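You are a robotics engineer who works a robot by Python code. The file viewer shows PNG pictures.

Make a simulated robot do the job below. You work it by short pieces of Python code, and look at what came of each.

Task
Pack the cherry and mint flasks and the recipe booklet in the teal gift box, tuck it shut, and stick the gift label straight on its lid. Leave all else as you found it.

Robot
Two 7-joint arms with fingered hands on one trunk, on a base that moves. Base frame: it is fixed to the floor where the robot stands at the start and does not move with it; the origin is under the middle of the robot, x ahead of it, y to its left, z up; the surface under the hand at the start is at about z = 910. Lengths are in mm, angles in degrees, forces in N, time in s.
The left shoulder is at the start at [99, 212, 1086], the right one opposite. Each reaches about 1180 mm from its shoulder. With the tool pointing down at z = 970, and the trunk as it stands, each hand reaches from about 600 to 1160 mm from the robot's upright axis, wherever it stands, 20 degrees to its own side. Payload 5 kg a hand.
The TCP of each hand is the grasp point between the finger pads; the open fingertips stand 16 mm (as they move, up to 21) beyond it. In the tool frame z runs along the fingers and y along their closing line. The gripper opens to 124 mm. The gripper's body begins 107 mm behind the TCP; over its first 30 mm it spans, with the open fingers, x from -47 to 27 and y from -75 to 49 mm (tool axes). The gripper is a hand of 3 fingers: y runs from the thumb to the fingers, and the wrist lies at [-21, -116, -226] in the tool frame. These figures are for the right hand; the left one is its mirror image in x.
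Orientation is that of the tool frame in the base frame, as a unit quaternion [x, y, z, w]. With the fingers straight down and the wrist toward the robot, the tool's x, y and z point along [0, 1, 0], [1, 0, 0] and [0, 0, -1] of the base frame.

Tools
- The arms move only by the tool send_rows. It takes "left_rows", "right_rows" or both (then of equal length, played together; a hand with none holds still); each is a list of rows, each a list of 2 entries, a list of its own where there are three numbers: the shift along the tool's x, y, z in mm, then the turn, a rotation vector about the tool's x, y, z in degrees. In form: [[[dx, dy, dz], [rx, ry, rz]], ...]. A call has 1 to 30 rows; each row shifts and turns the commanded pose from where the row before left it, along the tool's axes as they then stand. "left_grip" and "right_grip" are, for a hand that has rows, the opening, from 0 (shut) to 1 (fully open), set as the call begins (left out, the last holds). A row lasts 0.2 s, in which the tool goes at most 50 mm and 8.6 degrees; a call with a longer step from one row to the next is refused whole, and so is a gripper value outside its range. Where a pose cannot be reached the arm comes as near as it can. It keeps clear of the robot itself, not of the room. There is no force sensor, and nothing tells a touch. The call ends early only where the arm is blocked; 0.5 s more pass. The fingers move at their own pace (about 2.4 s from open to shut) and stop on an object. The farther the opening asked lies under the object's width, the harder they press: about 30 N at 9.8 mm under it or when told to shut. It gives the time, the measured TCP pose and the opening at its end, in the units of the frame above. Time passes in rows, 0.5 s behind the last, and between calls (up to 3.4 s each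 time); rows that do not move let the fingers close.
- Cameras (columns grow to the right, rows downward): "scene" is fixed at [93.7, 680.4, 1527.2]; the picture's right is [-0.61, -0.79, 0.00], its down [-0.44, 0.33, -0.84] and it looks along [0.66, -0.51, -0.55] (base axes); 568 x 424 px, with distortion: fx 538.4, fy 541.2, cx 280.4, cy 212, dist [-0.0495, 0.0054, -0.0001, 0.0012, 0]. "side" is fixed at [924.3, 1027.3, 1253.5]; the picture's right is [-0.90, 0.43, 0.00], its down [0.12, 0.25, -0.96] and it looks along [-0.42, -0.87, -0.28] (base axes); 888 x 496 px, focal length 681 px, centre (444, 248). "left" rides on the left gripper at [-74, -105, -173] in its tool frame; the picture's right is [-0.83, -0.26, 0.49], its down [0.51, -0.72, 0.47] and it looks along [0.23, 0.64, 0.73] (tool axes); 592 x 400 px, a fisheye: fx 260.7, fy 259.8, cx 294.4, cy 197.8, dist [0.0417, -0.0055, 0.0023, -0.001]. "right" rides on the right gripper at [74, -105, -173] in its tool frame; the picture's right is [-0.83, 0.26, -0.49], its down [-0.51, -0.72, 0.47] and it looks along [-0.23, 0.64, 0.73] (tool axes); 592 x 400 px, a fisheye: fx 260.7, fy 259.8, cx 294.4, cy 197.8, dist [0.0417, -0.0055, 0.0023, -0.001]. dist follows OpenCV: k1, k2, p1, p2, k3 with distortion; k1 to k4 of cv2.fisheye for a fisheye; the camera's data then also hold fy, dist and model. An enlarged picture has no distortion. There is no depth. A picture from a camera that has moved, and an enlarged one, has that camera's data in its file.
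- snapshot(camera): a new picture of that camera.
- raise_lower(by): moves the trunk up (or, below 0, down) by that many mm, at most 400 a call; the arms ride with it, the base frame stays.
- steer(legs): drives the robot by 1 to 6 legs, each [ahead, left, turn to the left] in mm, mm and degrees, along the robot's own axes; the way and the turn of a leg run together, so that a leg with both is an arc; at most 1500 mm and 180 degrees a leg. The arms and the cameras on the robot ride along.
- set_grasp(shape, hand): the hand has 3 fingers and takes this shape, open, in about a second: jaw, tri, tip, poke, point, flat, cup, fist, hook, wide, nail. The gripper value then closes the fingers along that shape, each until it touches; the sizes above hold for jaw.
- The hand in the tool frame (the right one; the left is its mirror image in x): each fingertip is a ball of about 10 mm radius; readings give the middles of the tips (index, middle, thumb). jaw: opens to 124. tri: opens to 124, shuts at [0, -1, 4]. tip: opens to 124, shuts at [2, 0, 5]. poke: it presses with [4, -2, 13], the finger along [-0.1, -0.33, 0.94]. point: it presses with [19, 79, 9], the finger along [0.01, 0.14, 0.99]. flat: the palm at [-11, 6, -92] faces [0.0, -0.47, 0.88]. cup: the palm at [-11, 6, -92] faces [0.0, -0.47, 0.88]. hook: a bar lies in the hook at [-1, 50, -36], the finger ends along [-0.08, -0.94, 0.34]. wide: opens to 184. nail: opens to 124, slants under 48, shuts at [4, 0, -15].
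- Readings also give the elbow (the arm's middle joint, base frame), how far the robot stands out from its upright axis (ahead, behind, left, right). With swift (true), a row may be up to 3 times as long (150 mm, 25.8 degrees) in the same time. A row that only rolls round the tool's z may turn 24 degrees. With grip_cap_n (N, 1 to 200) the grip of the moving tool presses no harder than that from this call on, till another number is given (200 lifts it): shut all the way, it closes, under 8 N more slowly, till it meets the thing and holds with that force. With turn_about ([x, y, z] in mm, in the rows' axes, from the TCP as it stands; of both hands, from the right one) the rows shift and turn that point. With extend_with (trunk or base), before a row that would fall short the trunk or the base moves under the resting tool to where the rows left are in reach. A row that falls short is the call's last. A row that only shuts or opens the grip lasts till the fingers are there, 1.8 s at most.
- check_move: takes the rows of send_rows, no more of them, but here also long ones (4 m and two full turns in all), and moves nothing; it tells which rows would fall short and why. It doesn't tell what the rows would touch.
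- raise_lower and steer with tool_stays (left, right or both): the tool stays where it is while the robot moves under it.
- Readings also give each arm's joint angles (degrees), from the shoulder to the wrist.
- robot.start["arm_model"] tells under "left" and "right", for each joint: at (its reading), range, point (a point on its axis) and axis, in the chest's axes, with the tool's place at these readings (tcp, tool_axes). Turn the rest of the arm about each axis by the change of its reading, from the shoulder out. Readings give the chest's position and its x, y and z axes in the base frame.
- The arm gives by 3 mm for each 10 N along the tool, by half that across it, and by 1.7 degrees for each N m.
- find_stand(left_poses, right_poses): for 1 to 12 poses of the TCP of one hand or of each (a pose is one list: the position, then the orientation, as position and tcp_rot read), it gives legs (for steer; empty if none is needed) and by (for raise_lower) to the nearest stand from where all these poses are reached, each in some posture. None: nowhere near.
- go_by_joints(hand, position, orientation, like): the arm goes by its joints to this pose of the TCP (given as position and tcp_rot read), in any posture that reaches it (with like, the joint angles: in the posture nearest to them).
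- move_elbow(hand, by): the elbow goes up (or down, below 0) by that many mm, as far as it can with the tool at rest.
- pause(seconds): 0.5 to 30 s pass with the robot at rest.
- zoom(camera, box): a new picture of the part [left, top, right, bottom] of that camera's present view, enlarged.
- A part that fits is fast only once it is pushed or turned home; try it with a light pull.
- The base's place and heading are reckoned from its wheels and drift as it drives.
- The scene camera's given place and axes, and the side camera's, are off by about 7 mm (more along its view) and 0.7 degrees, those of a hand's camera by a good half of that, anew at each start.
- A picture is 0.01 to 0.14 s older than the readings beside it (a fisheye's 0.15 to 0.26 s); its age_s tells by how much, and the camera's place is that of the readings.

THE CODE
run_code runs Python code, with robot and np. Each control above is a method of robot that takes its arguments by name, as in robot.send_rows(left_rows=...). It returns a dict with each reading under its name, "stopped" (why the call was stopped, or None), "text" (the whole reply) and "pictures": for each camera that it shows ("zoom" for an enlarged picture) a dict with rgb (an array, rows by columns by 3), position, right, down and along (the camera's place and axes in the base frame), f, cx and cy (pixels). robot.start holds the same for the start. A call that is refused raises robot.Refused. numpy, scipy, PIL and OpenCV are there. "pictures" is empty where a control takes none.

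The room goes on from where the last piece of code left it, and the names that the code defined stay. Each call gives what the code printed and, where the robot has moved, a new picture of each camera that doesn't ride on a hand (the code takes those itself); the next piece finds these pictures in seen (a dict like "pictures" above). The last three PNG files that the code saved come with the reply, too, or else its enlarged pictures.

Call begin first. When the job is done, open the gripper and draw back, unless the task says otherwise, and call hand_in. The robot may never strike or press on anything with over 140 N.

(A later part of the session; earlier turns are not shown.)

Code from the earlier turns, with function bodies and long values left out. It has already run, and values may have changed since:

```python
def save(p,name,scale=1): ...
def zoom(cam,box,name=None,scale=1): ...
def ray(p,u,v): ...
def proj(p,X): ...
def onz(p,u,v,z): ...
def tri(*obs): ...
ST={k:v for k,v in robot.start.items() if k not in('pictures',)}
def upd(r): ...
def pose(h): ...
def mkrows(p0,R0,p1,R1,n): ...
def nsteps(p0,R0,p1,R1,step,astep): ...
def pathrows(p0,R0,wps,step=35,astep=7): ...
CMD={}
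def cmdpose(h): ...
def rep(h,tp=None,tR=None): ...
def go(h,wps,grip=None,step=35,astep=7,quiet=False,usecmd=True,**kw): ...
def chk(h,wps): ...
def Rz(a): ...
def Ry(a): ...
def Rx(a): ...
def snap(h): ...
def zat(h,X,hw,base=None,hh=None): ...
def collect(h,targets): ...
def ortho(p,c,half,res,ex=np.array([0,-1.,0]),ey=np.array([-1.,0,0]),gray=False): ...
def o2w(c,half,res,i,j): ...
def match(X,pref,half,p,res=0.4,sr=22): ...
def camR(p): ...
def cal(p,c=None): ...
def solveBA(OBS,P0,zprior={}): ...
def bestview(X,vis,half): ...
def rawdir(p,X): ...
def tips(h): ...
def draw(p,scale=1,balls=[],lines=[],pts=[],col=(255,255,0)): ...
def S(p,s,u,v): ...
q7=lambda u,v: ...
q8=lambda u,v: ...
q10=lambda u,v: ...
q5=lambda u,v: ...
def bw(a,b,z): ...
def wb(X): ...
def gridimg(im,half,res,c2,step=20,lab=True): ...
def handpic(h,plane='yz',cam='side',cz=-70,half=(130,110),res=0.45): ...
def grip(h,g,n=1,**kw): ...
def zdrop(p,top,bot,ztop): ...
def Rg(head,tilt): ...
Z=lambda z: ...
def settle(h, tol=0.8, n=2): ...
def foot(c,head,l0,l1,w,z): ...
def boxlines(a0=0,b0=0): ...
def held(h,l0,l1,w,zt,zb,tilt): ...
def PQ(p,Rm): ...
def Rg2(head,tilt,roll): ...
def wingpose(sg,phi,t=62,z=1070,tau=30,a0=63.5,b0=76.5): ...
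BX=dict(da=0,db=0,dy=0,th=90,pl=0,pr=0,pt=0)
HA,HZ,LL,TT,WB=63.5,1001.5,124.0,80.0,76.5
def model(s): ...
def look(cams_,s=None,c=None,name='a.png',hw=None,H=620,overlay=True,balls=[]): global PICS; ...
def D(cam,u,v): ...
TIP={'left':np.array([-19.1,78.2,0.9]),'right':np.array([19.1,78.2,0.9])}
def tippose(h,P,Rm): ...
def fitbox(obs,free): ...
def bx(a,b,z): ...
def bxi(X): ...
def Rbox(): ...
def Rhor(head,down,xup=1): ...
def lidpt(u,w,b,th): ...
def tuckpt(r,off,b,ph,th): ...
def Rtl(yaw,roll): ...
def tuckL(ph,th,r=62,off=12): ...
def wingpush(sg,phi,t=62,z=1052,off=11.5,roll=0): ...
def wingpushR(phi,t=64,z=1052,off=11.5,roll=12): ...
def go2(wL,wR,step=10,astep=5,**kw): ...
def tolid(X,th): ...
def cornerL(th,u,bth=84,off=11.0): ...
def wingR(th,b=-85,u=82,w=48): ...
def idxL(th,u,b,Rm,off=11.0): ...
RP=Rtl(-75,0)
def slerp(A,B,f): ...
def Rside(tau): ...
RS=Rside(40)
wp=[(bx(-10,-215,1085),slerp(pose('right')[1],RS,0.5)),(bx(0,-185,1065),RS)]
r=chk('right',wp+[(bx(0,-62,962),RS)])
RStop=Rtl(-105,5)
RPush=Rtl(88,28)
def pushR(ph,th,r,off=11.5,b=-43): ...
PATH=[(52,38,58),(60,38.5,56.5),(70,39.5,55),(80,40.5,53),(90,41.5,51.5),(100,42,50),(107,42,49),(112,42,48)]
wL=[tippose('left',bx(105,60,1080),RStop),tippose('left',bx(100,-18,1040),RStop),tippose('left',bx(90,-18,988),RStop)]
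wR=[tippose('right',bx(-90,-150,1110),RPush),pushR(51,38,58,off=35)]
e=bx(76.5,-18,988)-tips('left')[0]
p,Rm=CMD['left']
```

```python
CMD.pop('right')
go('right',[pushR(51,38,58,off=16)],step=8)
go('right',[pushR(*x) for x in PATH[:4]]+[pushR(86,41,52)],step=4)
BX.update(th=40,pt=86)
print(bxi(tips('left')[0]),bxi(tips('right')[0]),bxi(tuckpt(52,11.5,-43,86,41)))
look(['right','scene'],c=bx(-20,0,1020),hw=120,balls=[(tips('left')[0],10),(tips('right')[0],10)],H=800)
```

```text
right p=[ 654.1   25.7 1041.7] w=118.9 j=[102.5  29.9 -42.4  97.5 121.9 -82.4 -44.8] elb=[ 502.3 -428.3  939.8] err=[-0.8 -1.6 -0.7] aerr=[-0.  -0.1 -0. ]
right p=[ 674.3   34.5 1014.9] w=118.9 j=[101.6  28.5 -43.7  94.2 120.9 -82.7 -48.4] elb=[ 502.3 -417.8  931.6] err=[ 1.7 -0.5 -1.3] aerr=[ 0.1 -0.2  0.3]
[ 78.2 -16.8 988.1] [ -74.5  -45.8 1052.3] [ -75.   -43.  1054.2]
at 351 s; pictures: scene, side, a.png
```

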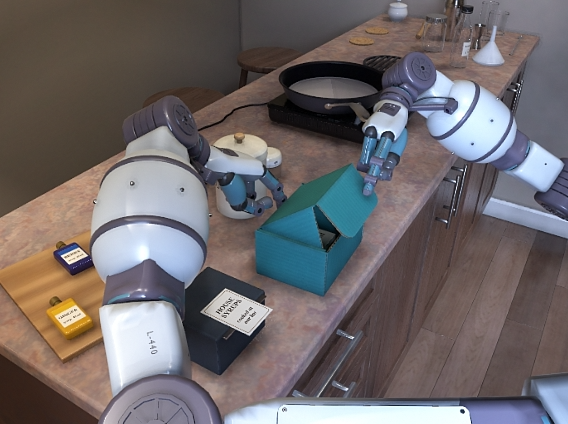

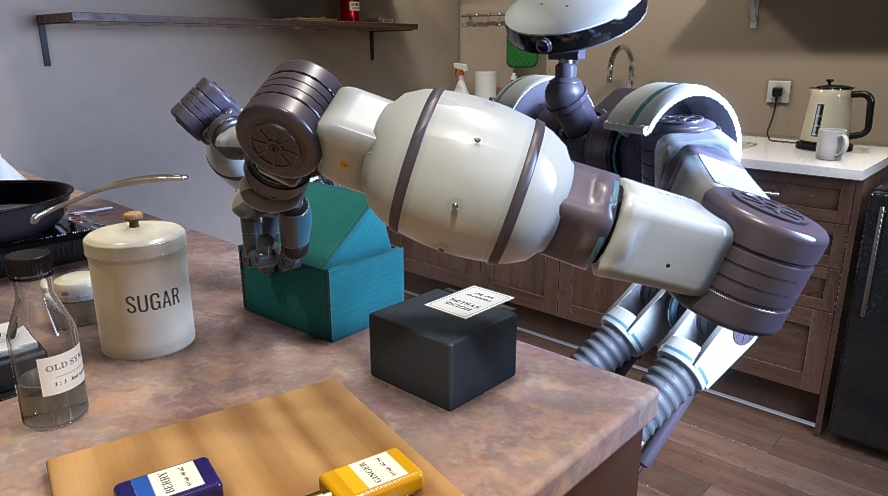

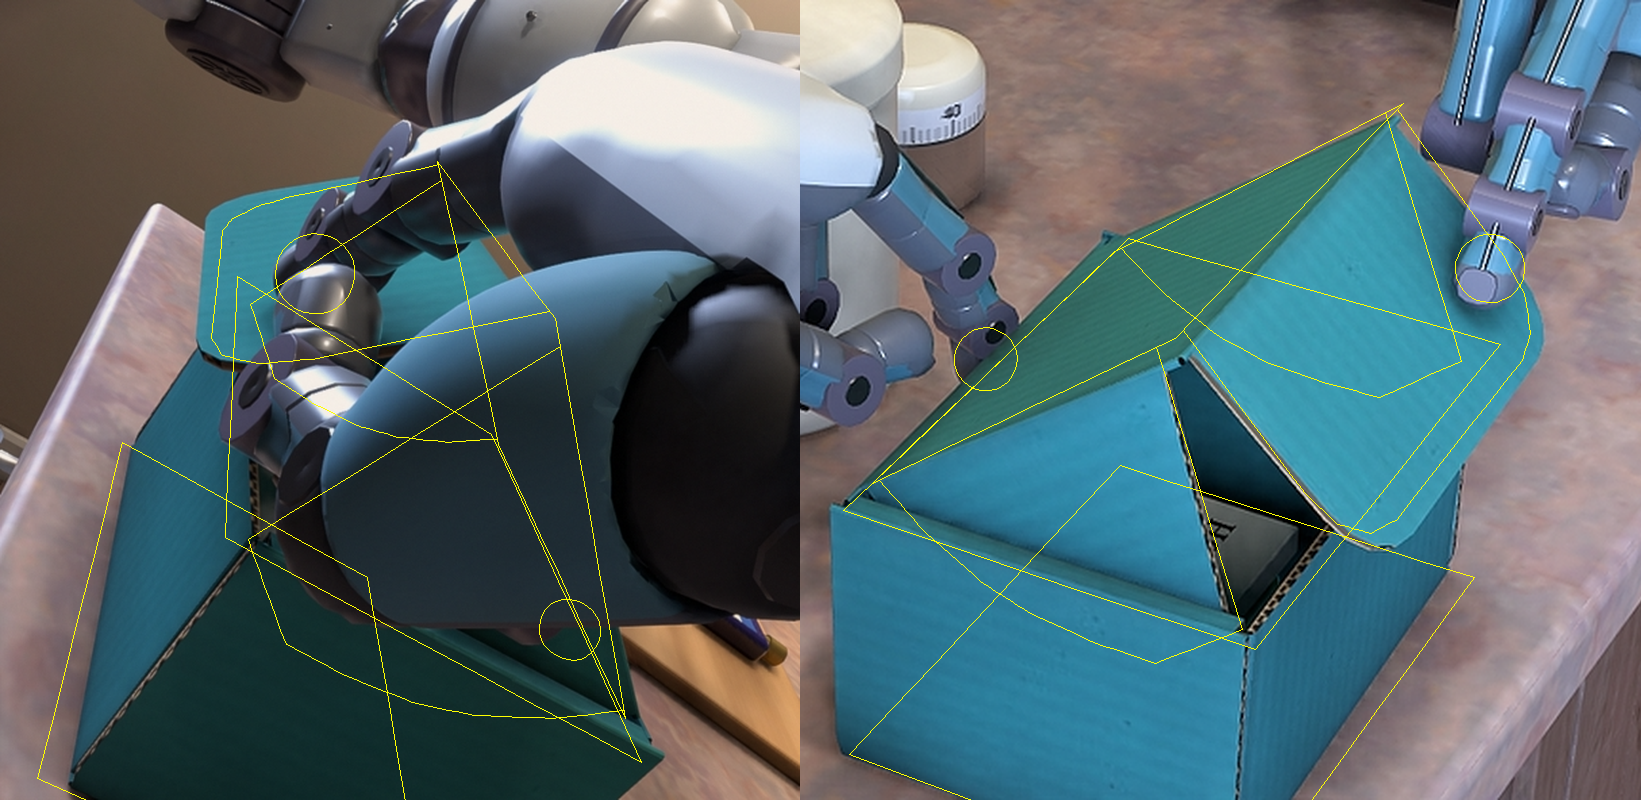

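```python
fitbox([('BLt',D('scene',832,507)),('FLt',D('scene',1245,638)),('BLb',D('scene',836,746)),('FRb',D('scene',1448,574)),('FRb',D('right',70,786)),('FRt',D('right',244,553)),('BRt',D('right',663,753)),
        ('lidL',D('scene',1182,359)),('lidR',D('scene',1399,113)),('tL',D('scene',1418,528)),('tR',D('scene',1541,356)),('tR',D('right',197,333)),('tL',D('right',206,222))],['da','db','dy','th','pt'])
def totuck(X,ph,th):
    u,w,b=tolid(X,th);f=np.radians(ph);du=u-LL
    return np.array([du*np.cos(f)+w*np.sin(f),du*np.sin(f)-w*np.cos(f),b])
print(totuck(tips('right')[0],BX['pt'],BX['th']),bxi(tips('left')[0]),bxi(tuckpt(80,0,0,BX['pt'],BX['th'])))
```

```text
{'da': 2.7, 'db': -0.0, 'dy': 3.0, 'th': 36.3, 'pl': 88, 'pr': 88, 'pt': 76.2} [1.1 1.5 2.4 2.4 2.5 1.7 3.9 1.  2.3 1.4 1.9 0.5 0.2]
[ 48.6  11.1 -44.6] [ 72.4 -18.9 988.1] [ -97.8    0.  1023.6]
at 351 s; pictures: none, as the robot has not moved
```

```python
CMD.pop('right')
def pushR(ph,th,r,off=11.0,b=-44): return tippose('right',tuckpt(r,off,b,ph,th),RPush)
go('right',[pushR(82,38.5,47.5),pushR(90,41,46),pushR(98,43,45)],step=3.5)
BX.update(th=42,pt=98)
print(bxi(tips('left')[0]),totuck(tips('right')[0],98,43))
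look(['right','scene'],c=bx(-20,0,1020),hw=120,balls=[(tips('left')[0],10),(tips('right')[0],10)],H=800)
```

```text
right p=[ 688.7   39.9 1017.9] w=0.1 j=[102.7  27.  -43.9  91.3 120.5 -83.5 -49.1] elb=[ 514.2 -407.8  936.9] err=[-2.3 -1.2  0.4] aerr=[ 0.1 -0.1  0.3]
[ 71.5 -20.2 988.5] [ 47.9  12.9 -44.4]
at 353 s; pictures: scene, side, a.png
```

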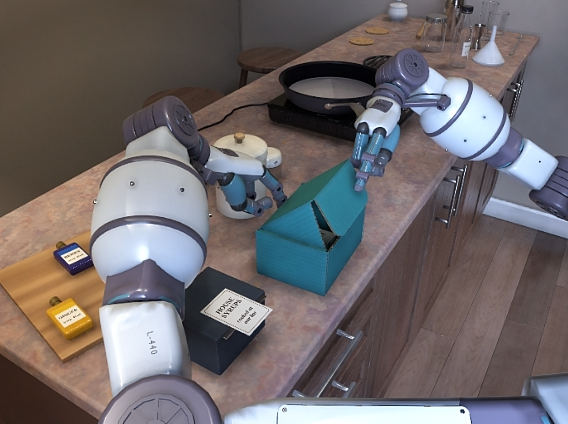

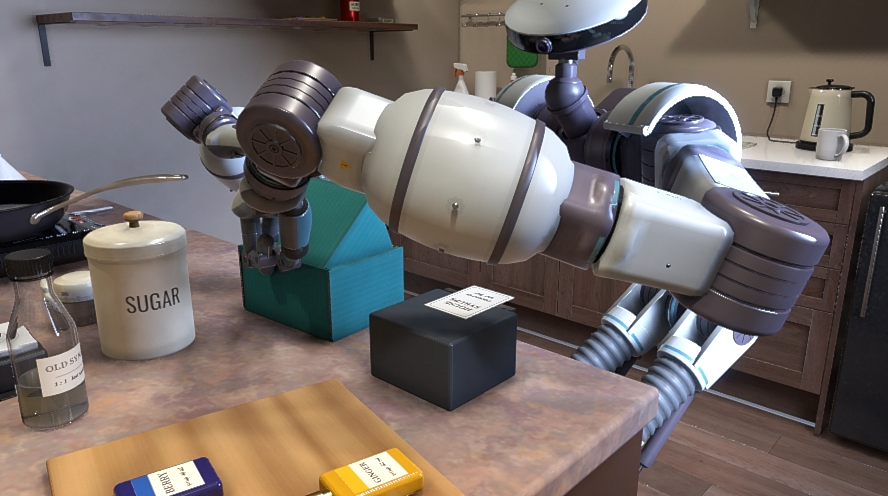

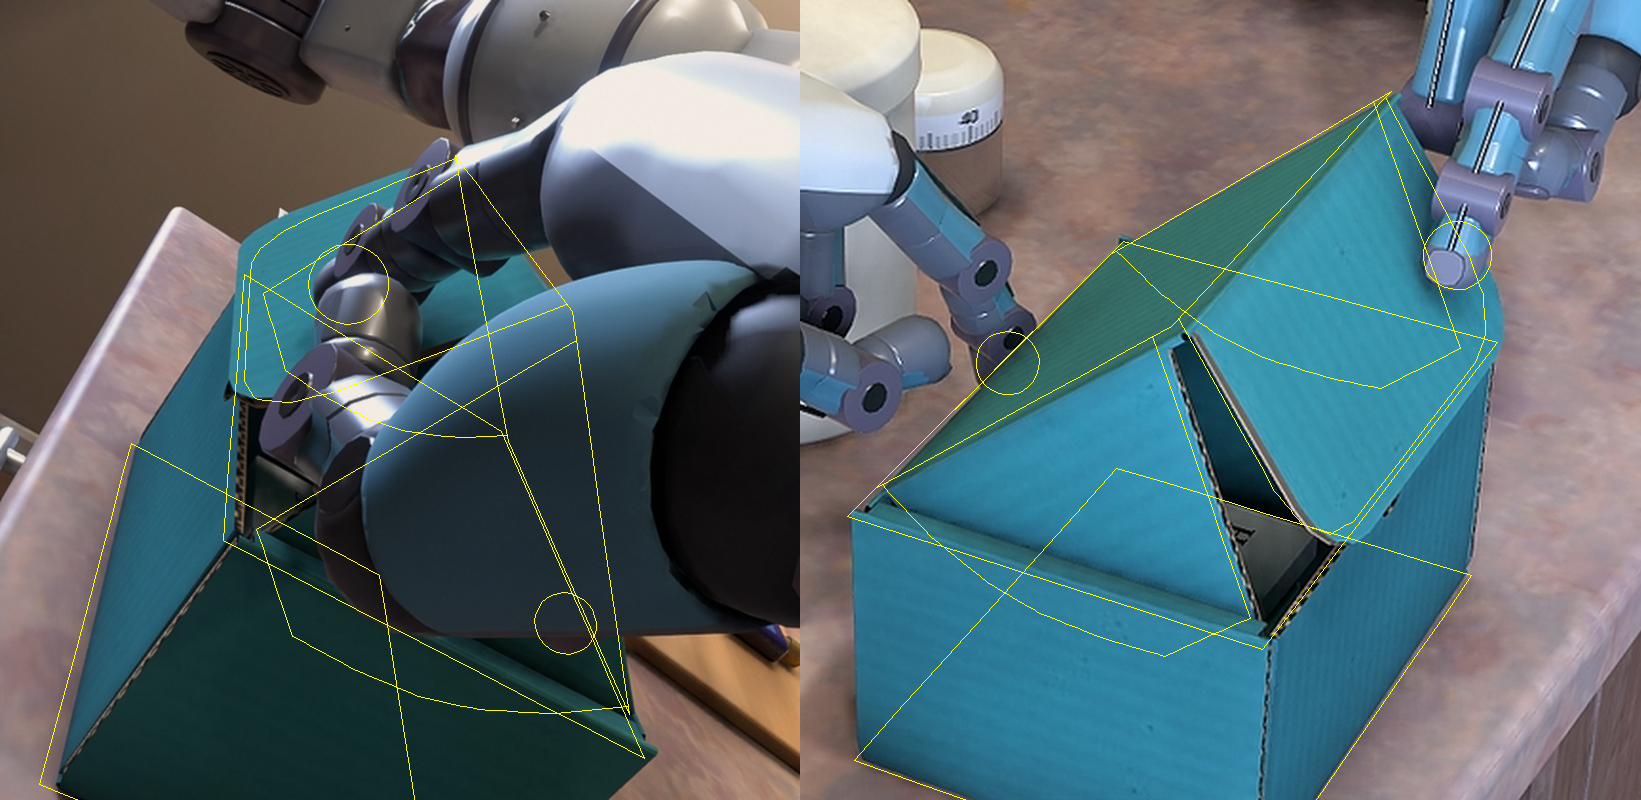

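```python
fitbox([('BLt',D('scene',852,514)),('FLt',D('scene',1270,643)),('BLb',D('scene',859,757)),('FRb',D('scene',1470,560)),('FRb',D('right',56,787)),('FRt',D('right',233,541)),('BRt',D('right',657,749)),
        ('lidL',D('scene',1186,336)),('lidR',D('scene',1395,97)),('tL',D('scene',1370,528)),('tR',D('scene',1501,338)),('tR',D('right',231,368)),('tL',D('right',241,246))],['da','db','dy','th','pt'])
print(totuck(tips('right')[0],BX['pt'],BX['th']),bxi(tips('left')[0]),bxi(tuckpt(80,0,0,BX['pt'],BX['th'])),bxi(lidpt(LL,0,0,BX['th'])))
```

```text
{'da': 3.4, 'db': -0.9, 'dy': 4.1, 'th': 41.0, 'pl': 88, 'pr': 88, 'pt': 92.2} [1.1 0.9 1.5 3.4 3.  2.1 3.5 2.  1.9 4.5 5.4 0.  1.5]
[ 45.3  10.6 -42.2] [ 70.5 -20.6 988.5] [ -80.2   -0.  1020.5] [ -30.1    0.  1082.9]
at 353 s; pictures: none, as the robot has not moved
```

```python
CMD.pop('right')
go('right',[pushR(100,40.5,44,off=10.5,b=-42),pushR(107,40.5,43,off=10.5,b=-42),pushR(113,40,42,off=10.5,b=-42)],step=3)
BX.update(th=39.5,pt=111)
print(bxi(tips('left')[0]),totuck(tips('right')[0],111,39.5),bxi(tips('right')))
look(['right','scene'],c=bx(-30,0,1020),hw=110,balls=[(tips('left')[0],10),(tips('right')[0],10)],H=800)
```

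```text
right p=[ 700.5   46.  1007.1] w=119.3 j=[102.4  26.  -44.3  89.3 119.9 -83.8 -50.4] elb=[ 512.7 -398.2  932.8] err=[0.7 0.8 1. ] aerr=[0.1 0.3 0.2]
[ 70.7 -20.6 988.5] [ 41.3   8.1 -41.9] [[ -53.   -41.9 1043.7]
 [ -28.8 -153.1 1063.8]
 [ -59.9  -94.2 1053.4]]
at 355 s; pictures: scene, side, a.png
```

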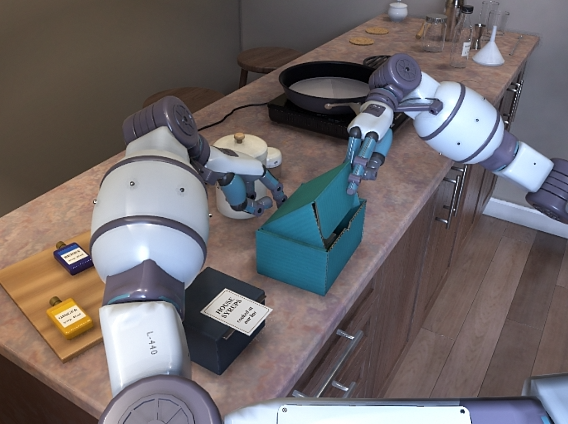

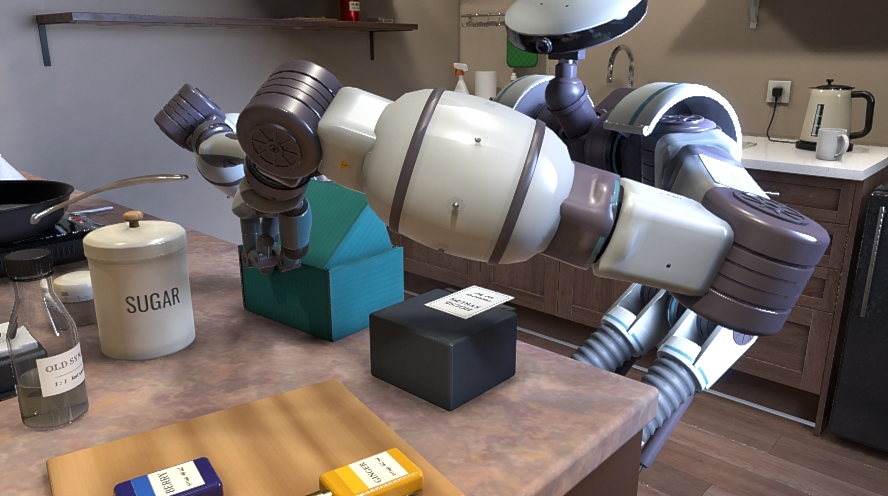

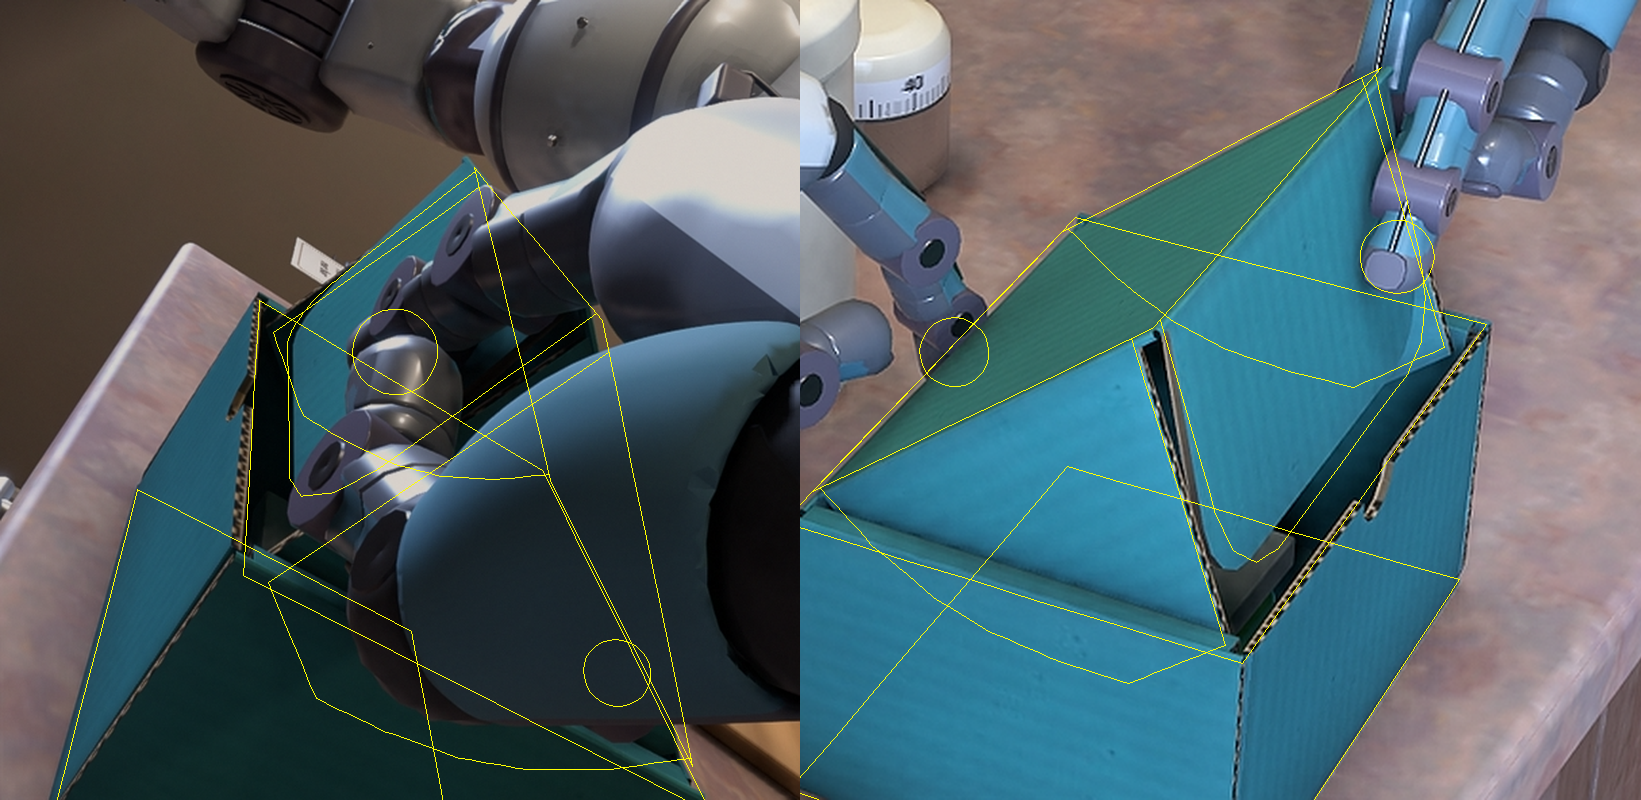

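```python
go('right',[pushR(112,35,42,off=10.5,b=-42),pushR(111,30,42,off=10.5,b=-42),pushR(109,25.5,42,off=10.5,b=-42)],step=3)
BX.update(th=26.5,pt=108)
print(bxi(tips('left')[0]),totuck(tips('right')[0],108,26.5),bxi(tips('right')))
look(['right','scene'],c=bx(-30,0,1010),hw=110,balls=[(tips('left')[0],10),(tips('right')[0],10)],H=800)
```

```text
right p=[691.7  42.1 975.6] w=119.3 j=[ 99.7  27.5 -45.   91.6 119.2 -82.3 -51.6] elb=[ 500.7 -409.2  914.6] err=[ 0.7  1.2 -0.8] aerr=[-0.   0.3 -0. ]
[ 71.5 -19.6 988. ] [ 46.3   7.2 -43.9] [[ -61.4  -43.9 1012.1]
 [ -38.5 -152.7 1032.3]
 [ -69.4  -93.8 1021.9]]
at 358 s; pictures: scene, side, a.png
```

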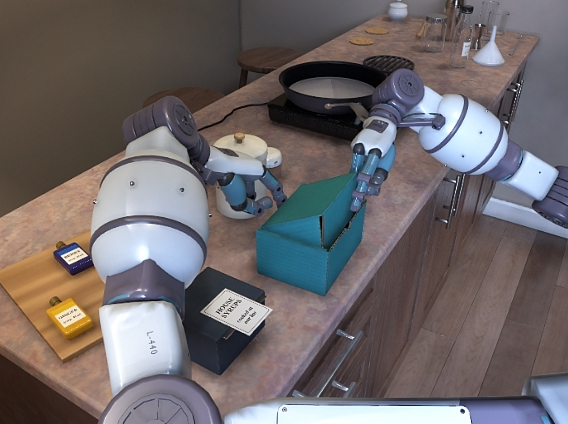

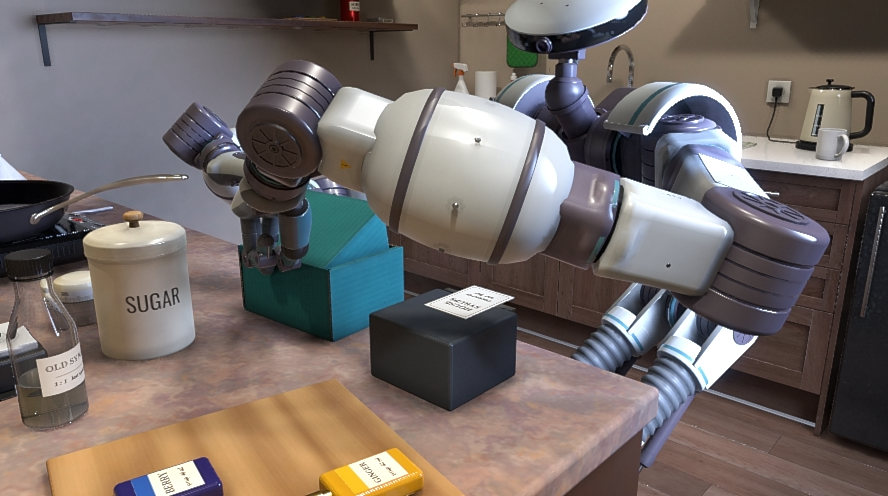

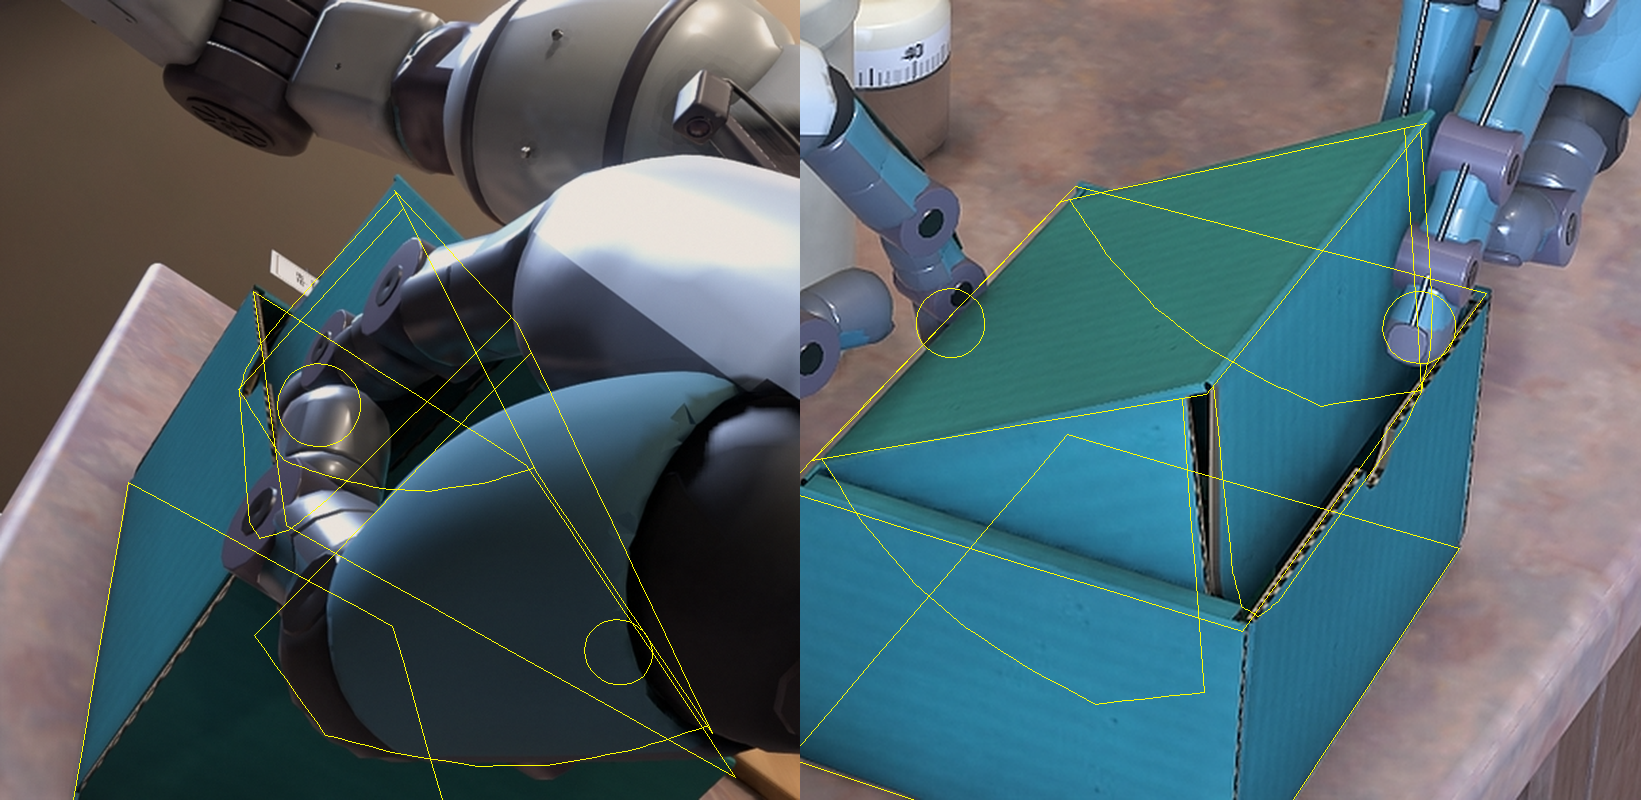

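```python
p,Rm=CMD['right']
go('right',[(p+Rbox()@np.array([-8,0,1.5]),Rm),(p+Rbox()@np.array([-30,0,5]),Rm),(p+Rbox()@np.array([-45,-10,30]),Rm)],step=4)
upd(robot.pause(seconds=1))
BX.update(th=28,pt=106)
look(['right','scene'],c=bx(-30,0,1010),hw=110,H=800)
```

```text
right p=[ 654.6   12.2 1003.4] w=0.0 j=[ 99.4  31.9 -43.   98.4 121.5 -81.8 -47.4] elb=[ 486.3 -444.9  921.4] err=[-0.2 -0.1 -3. ] aerr=[-0.1  0.3 -0.3]
at 362 s; pictures: scene, side, a.png
```

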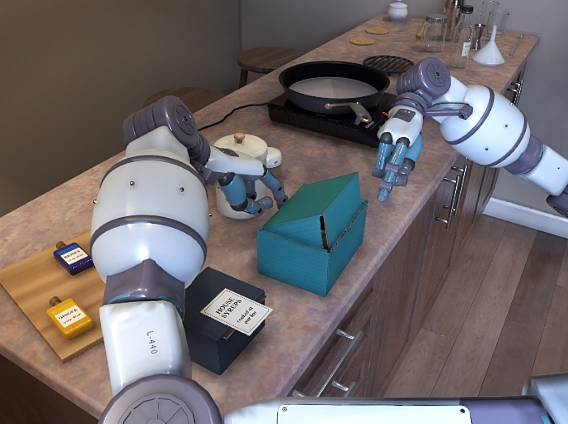

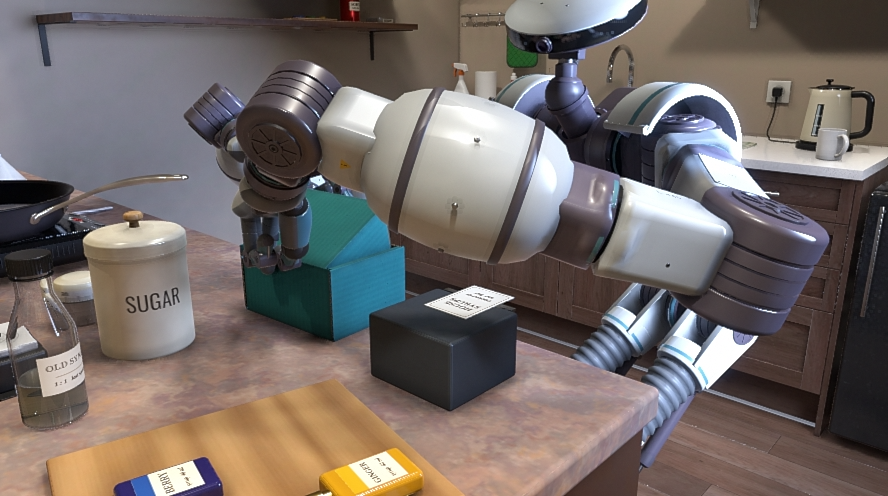

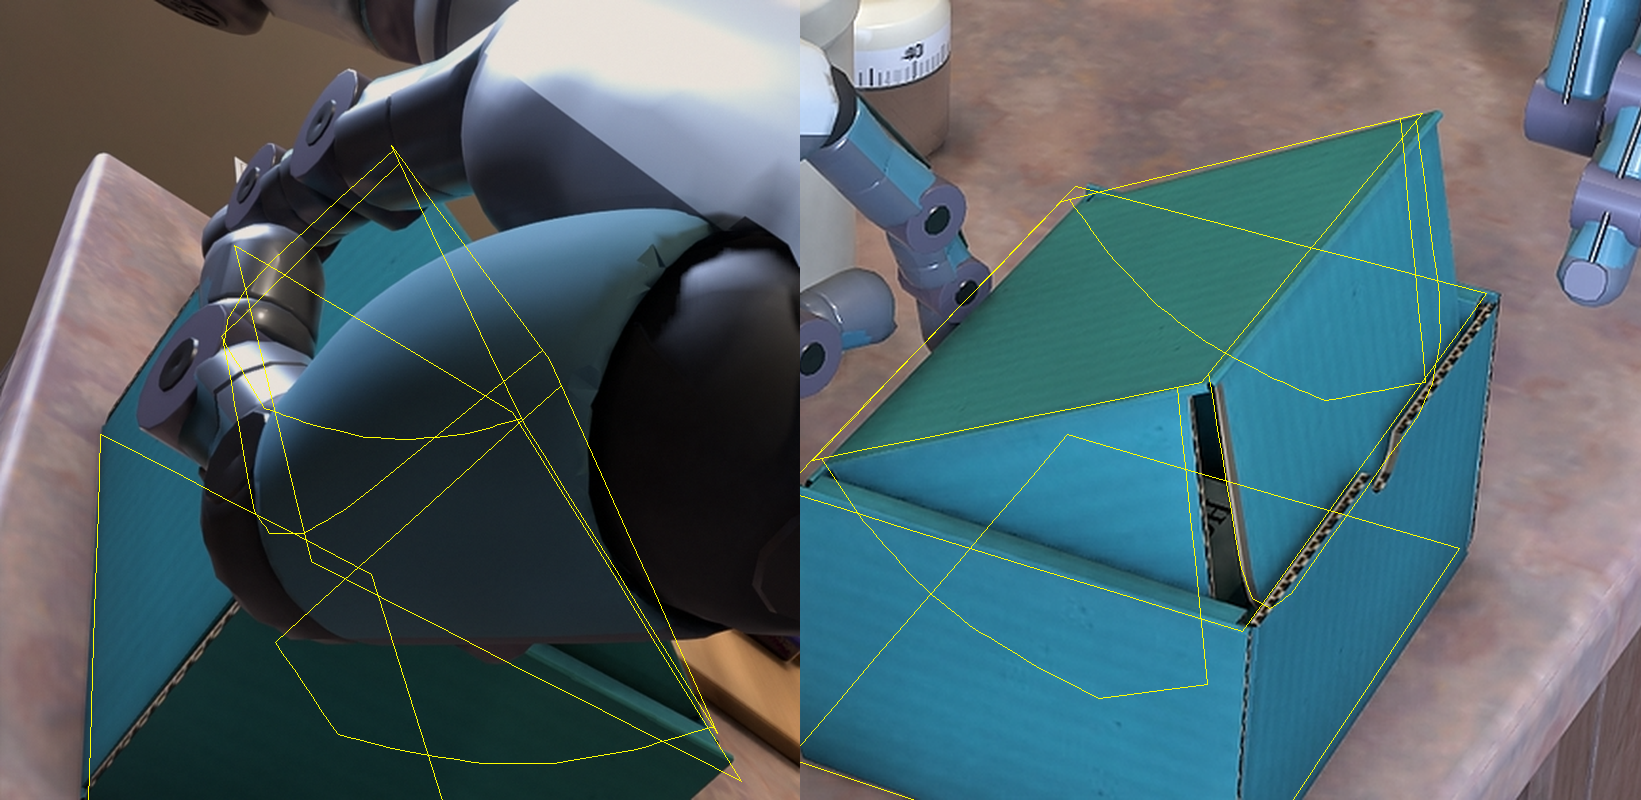

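```python
BX.update(da=1.5,db=-0.9,dy=3.6)
go('left',[tippose('left',bx(92,-18,992),RStop),tippose('left',bx(100,0,1060),RStop),tippose('left',bx(70,140,1120),Rtl(-80,5)),(bx(-40,230,1100),Rtl(-45,0))],step=20)
CMD.pop('right')
RPr=Rtl(80,8)
def pressR(th,u=104,off=14,b=0): return tippose('right',lidpt(u,-off,b,th),RPr)
wp=[tippose('right',bx(-95,-55,1105),RPush),tippose('right',bx(-25,0,1100),RPr),pressR(32)]
r=chk('right',wp+[pressR(0)])
go('right',wp,step=18)
upd(robot.pause(seconds=0.5));print(tolid(tips('right')[0],28))
CMD.pop('right')
go('right',[pressR(t) for t in (26,20,14,8)],step=4)
BX.update(th=8,pt=97);print(tolid(tips('right')[0],8),ST['right_fingertips'][0])
look(['left','scene','side'],c=bx(-10,0,990),hw=125,balls=[(tips('right')[0],10)])
```

```text
left p=[ 551.9  355.5 1101.3] w=118.9 j=[133.8  84.8 -61.6 127.8  96.9 -83.8  26.4] elb=[ 170.3  686.  1112.3] err=[1.2 1.4 1.3] aerr=[-0.2 -0.3  0.3]
every row is in reach
right fingertips at the last pose, as now bent (base frame): [[651.0, 147.0, 1017.0], [707.0, 62.0, 1073.0], [658.0, 102.0, 1044.0]]
right p=[ 711.2   87.8 1056.1] w=0.0 j=[116.8  21.4 -53.8  87.9 108.3 -87.1 -36.7] elb=[ 549.9 -361.2 1032.5] err=[ 2.8  2.3 -0.4] aerr=[-0.1  0.1 -0.1]
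[ 98.  -22.   -0.3]
right p=[ 689.5   76.8 1021.4] w=119.1 j=[113.8  24.7 -54.5  93.9 107.9 -84.6 -35.7] elb=[ 542.6 -386.2 1009.1] err=[-0.6 -0.1  3.5] aerr=[ 0.1  0.  -0.3]
[105.1 -16.2  -3. ] [19.1, 75.6, -0.1]
at 373 s; pictures: scene, side, a.png
```

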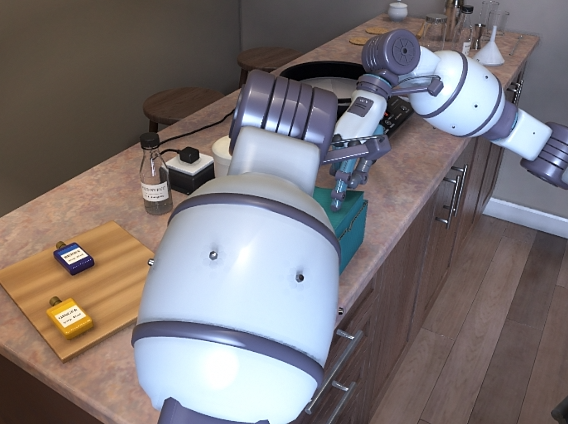

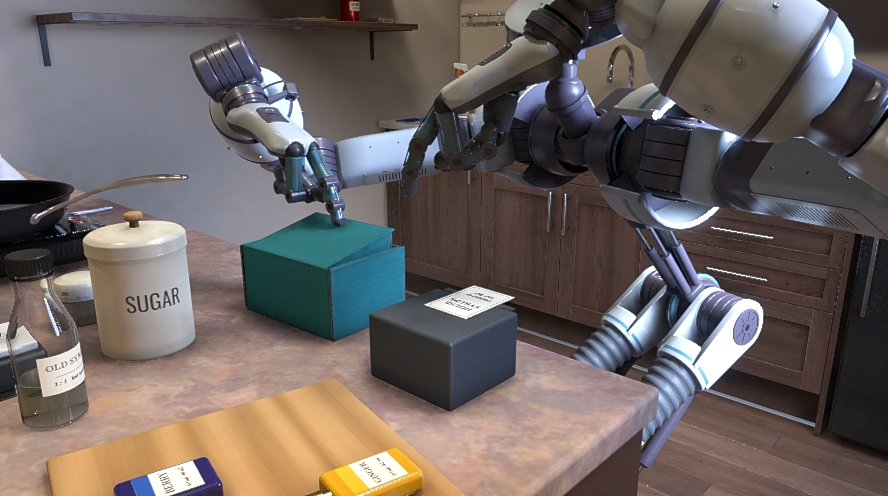

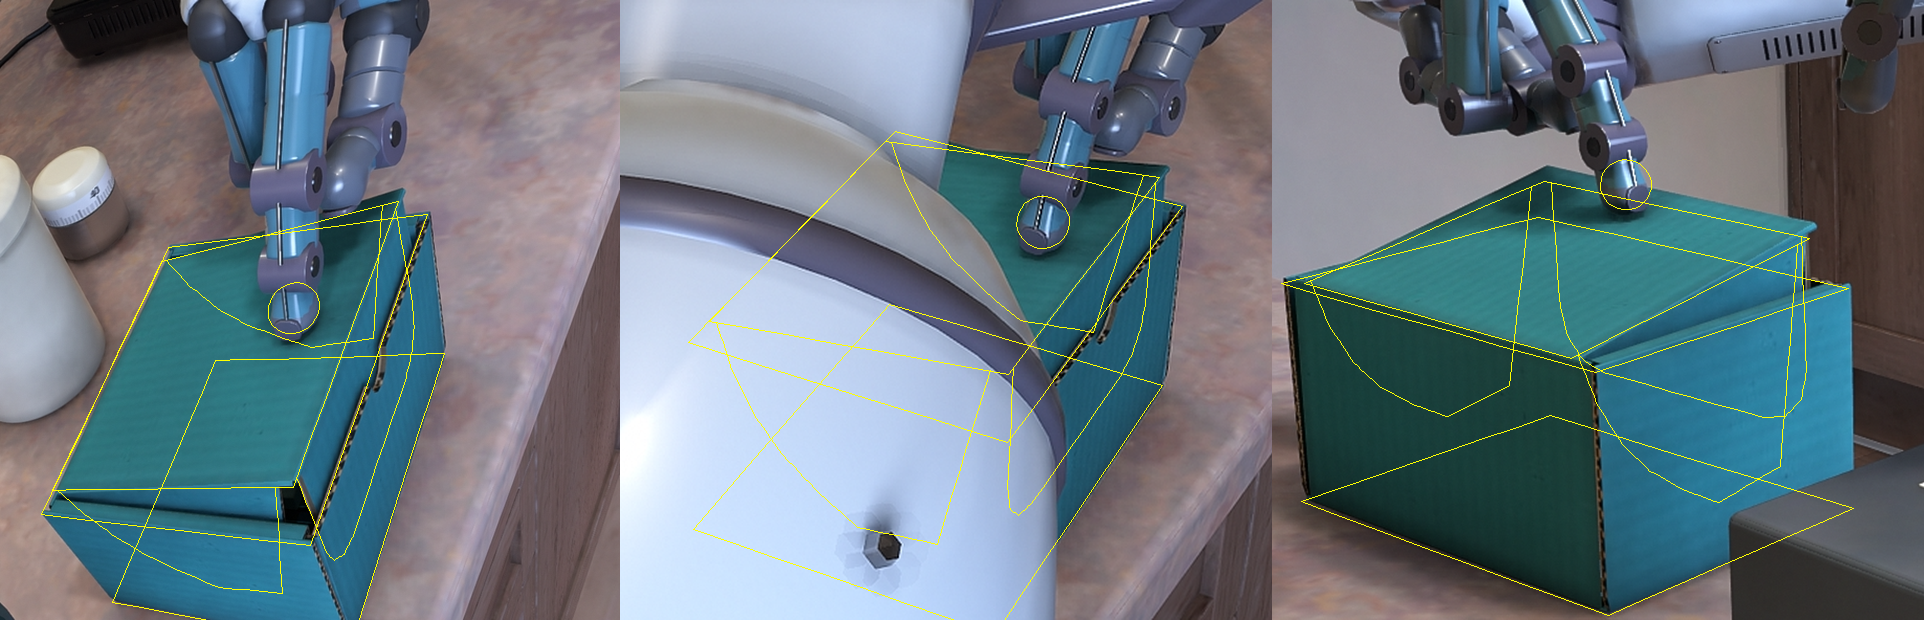

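```python
for t in (4,1,-1,-2.5,-4):
    go('right',[pressR(t,u=106)],step=4,quiet=True)
    print(t,'cmd',(CMD['right'][0]+RPr@TIP['right'])[2].round(1),'tcp err',pose('right')[0]-CMD['right'][0],'tip',bxi(tips('right')[0]),ST['right_fingertips'][0])
    if (pose('right')[0]-CMD['right'][0])[2]>7.5: break
BX.update(th=0,pt=90)
look(['left','scene','side'],c=bx(-10,0,990),hw=125,balls=[(tips('right')[0],10)])
```

```text
4 cmd 1022.9 tcp err [ 0.  -0.4  3.3] tip [ -41.8   -1.9 1025.8] [19.6, 77.3, -0.7]
1 cmd 1017.3 tcp err [-0.9 -0.8  3. ] tip [ -42.4   -1.4 1019.8] [18.3, 77.9, -0.4]
-1 cmd 1013.6 tcp err [-1.7 -1.1  3.9] tip [ -44.5   -0.9 1016.4] [19.1, 78.2, 0.2]
-2.5 cmd 1010.9 tcp err [-1.4 -1.5  3.7] tip [ -44.7   -1.4 1013.4] [19.1, 78.2, 0.2]
-4 cmd 1008.1 tcp err [-1.5 -0.9  3.7] tip [ -44.7   -0.8 1010.6] [19.1, 78.2, 0.2]
at 376 s; pictures: scene, side, a.png
```

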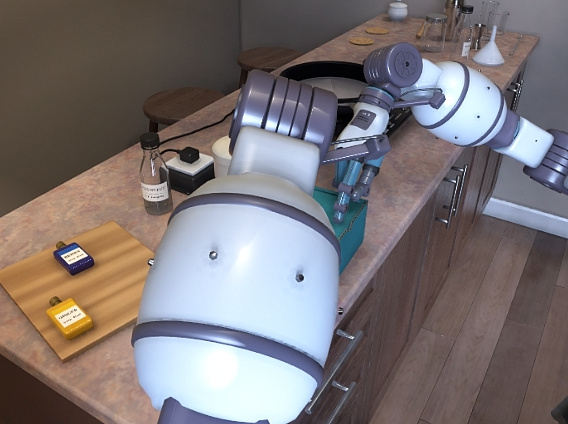

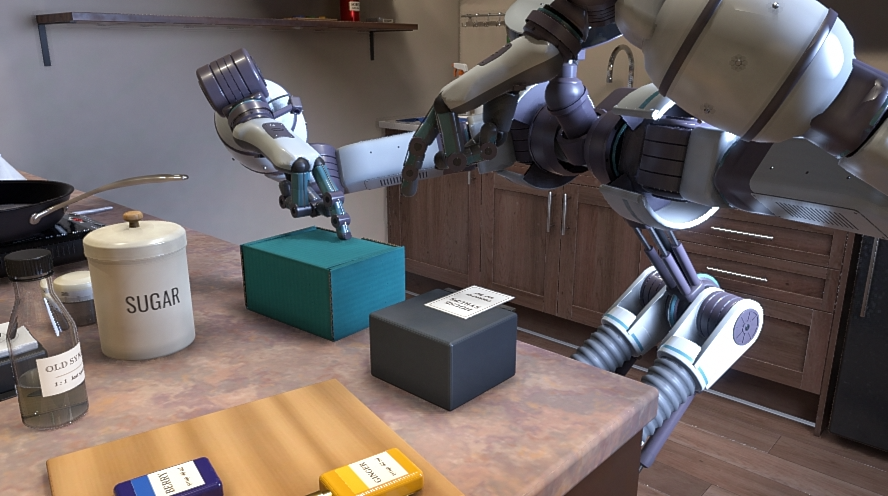

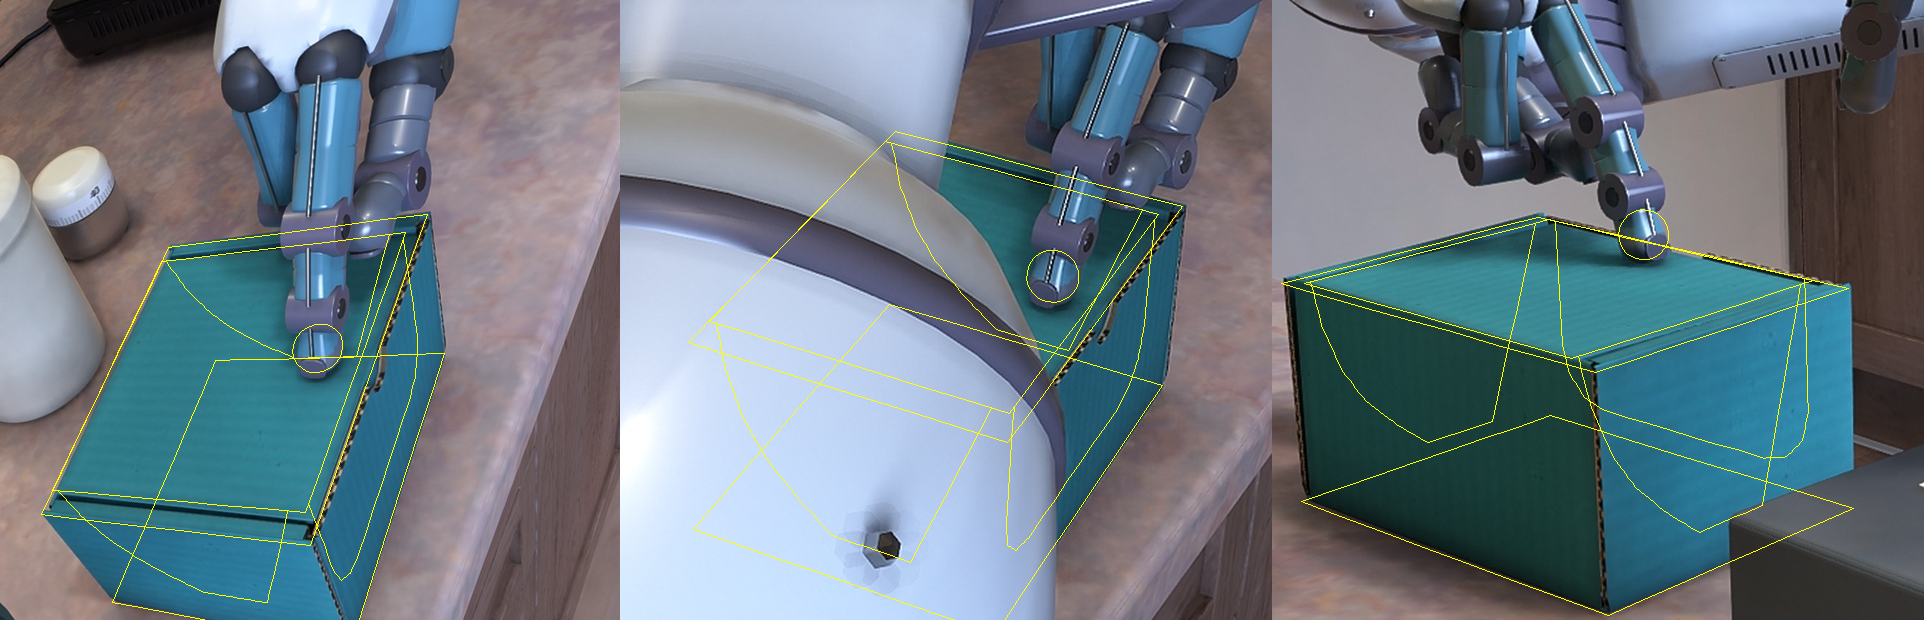

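```python
import inspect
r=robot.pause(seconds=2); upd(r)
print(r['text'])
print(BX)
```

```text
time: 378.2
left_position: [551.5, 355.8, 1100.7]
left_tcp_rot: [0.817, 0.577, 0.001, 0.002]
left_grip_width: 118.9
left_shape: point
left_fingertips: [[-18.3, 76.8, -0.1], [13.7, -9.2, -69.1], [-22.6, 37.0, -33.0]]
left_joint angles: [133.6, 84.9, -61.7, 127.8, 97.0, -83.8, 26.2]
left_elbow: [170.3, 686.4, 1110.6]
right_position: [683.6, 73.3, 999.9]
right_tcp_rot: [-0.131, 0.989, 0.07, -0.009]
right_grip_width: 118.9
right_shape: point
right_fingertips: [[19.0, 76.1, 0.3], [-12.9, -8.6, -69.0], [22.3, 36.2, -33.0]]
right_joint angles: [111.7, 25.7, -54.7, 95.9, 106.9, -83.7, -35.9]
right_elbow: [534.0, -393.1, 998.2]
trunk travel left (down, up): [-275.0, 288.0]
robot x, y, heading: [1.5, -1.4, -0.1]
stands out: [802.0, 297.0, 769.0, 486.0]
chest position: [82.6, -0.4, 1097.9]
chest axes: [[0.8072, 0.0, -0.5903], [0.0, 1.0, 0.0], [0.5903, 0.0, 0.8072]]
{'da': 1.5, 'db': -0.9, 'dy': 3.6, 'th': 0, 'pl': 88, 'pr': 88, 'pt': 90}
at 378 s; pictures: scene, side
```

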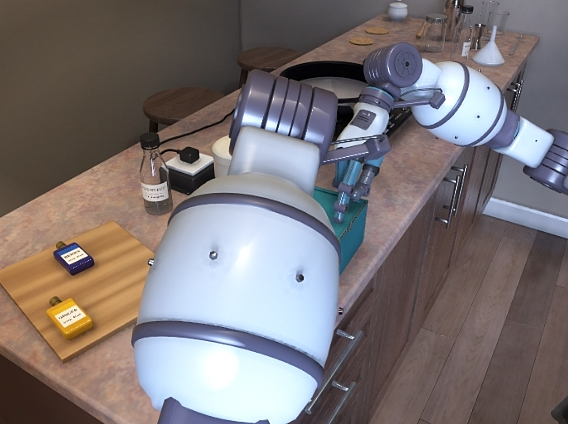

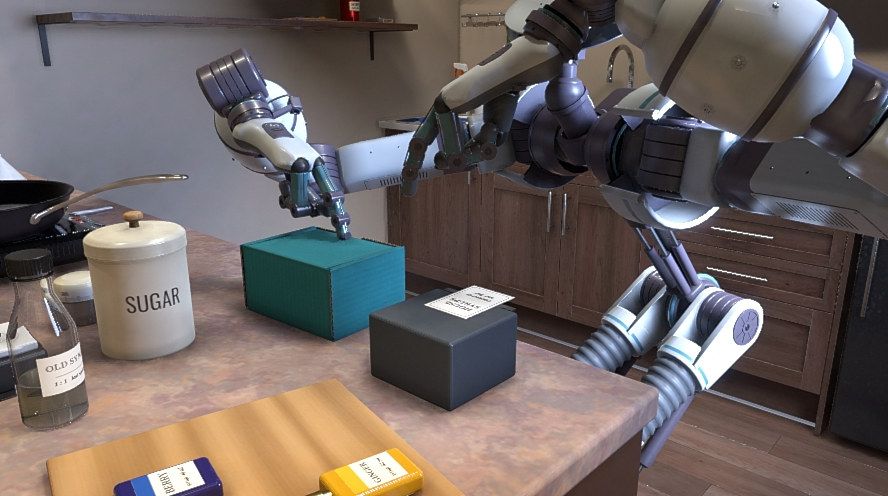

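```python
p,R=pose('right')
print(p, CMD.get('right'))
pc,Rc=CMD['right']
go('right',[(pc+np.array([0,0,25.]),Rc)],step=8)
r=robot.pause(seconds=2); upd(r)
look(['side','left'],c=bx(0,0,990),hw=130,overlay=False,name='a.png')
```

```text
[683.6  73.3 999.9] (array([685. ,  74.4, 996.1]), array([[-1. , -0.3, -0. ],
       [-0.3,  1. ,  0.1],
       [-0. ,  0.1, -1. ]]))
right p=[ 682.6   73.8 1024.5] w=118.9 j=[113.9  25.2 -54.4  95.  108.  -84.6 -35. ] elb=[ 539.9 -390.2 1009.1] err=[-2.4 -0.6  3.4] aerr=[-0.  -0.1 -0.3]
at 381 s; pictures: scene, side, a.png
```

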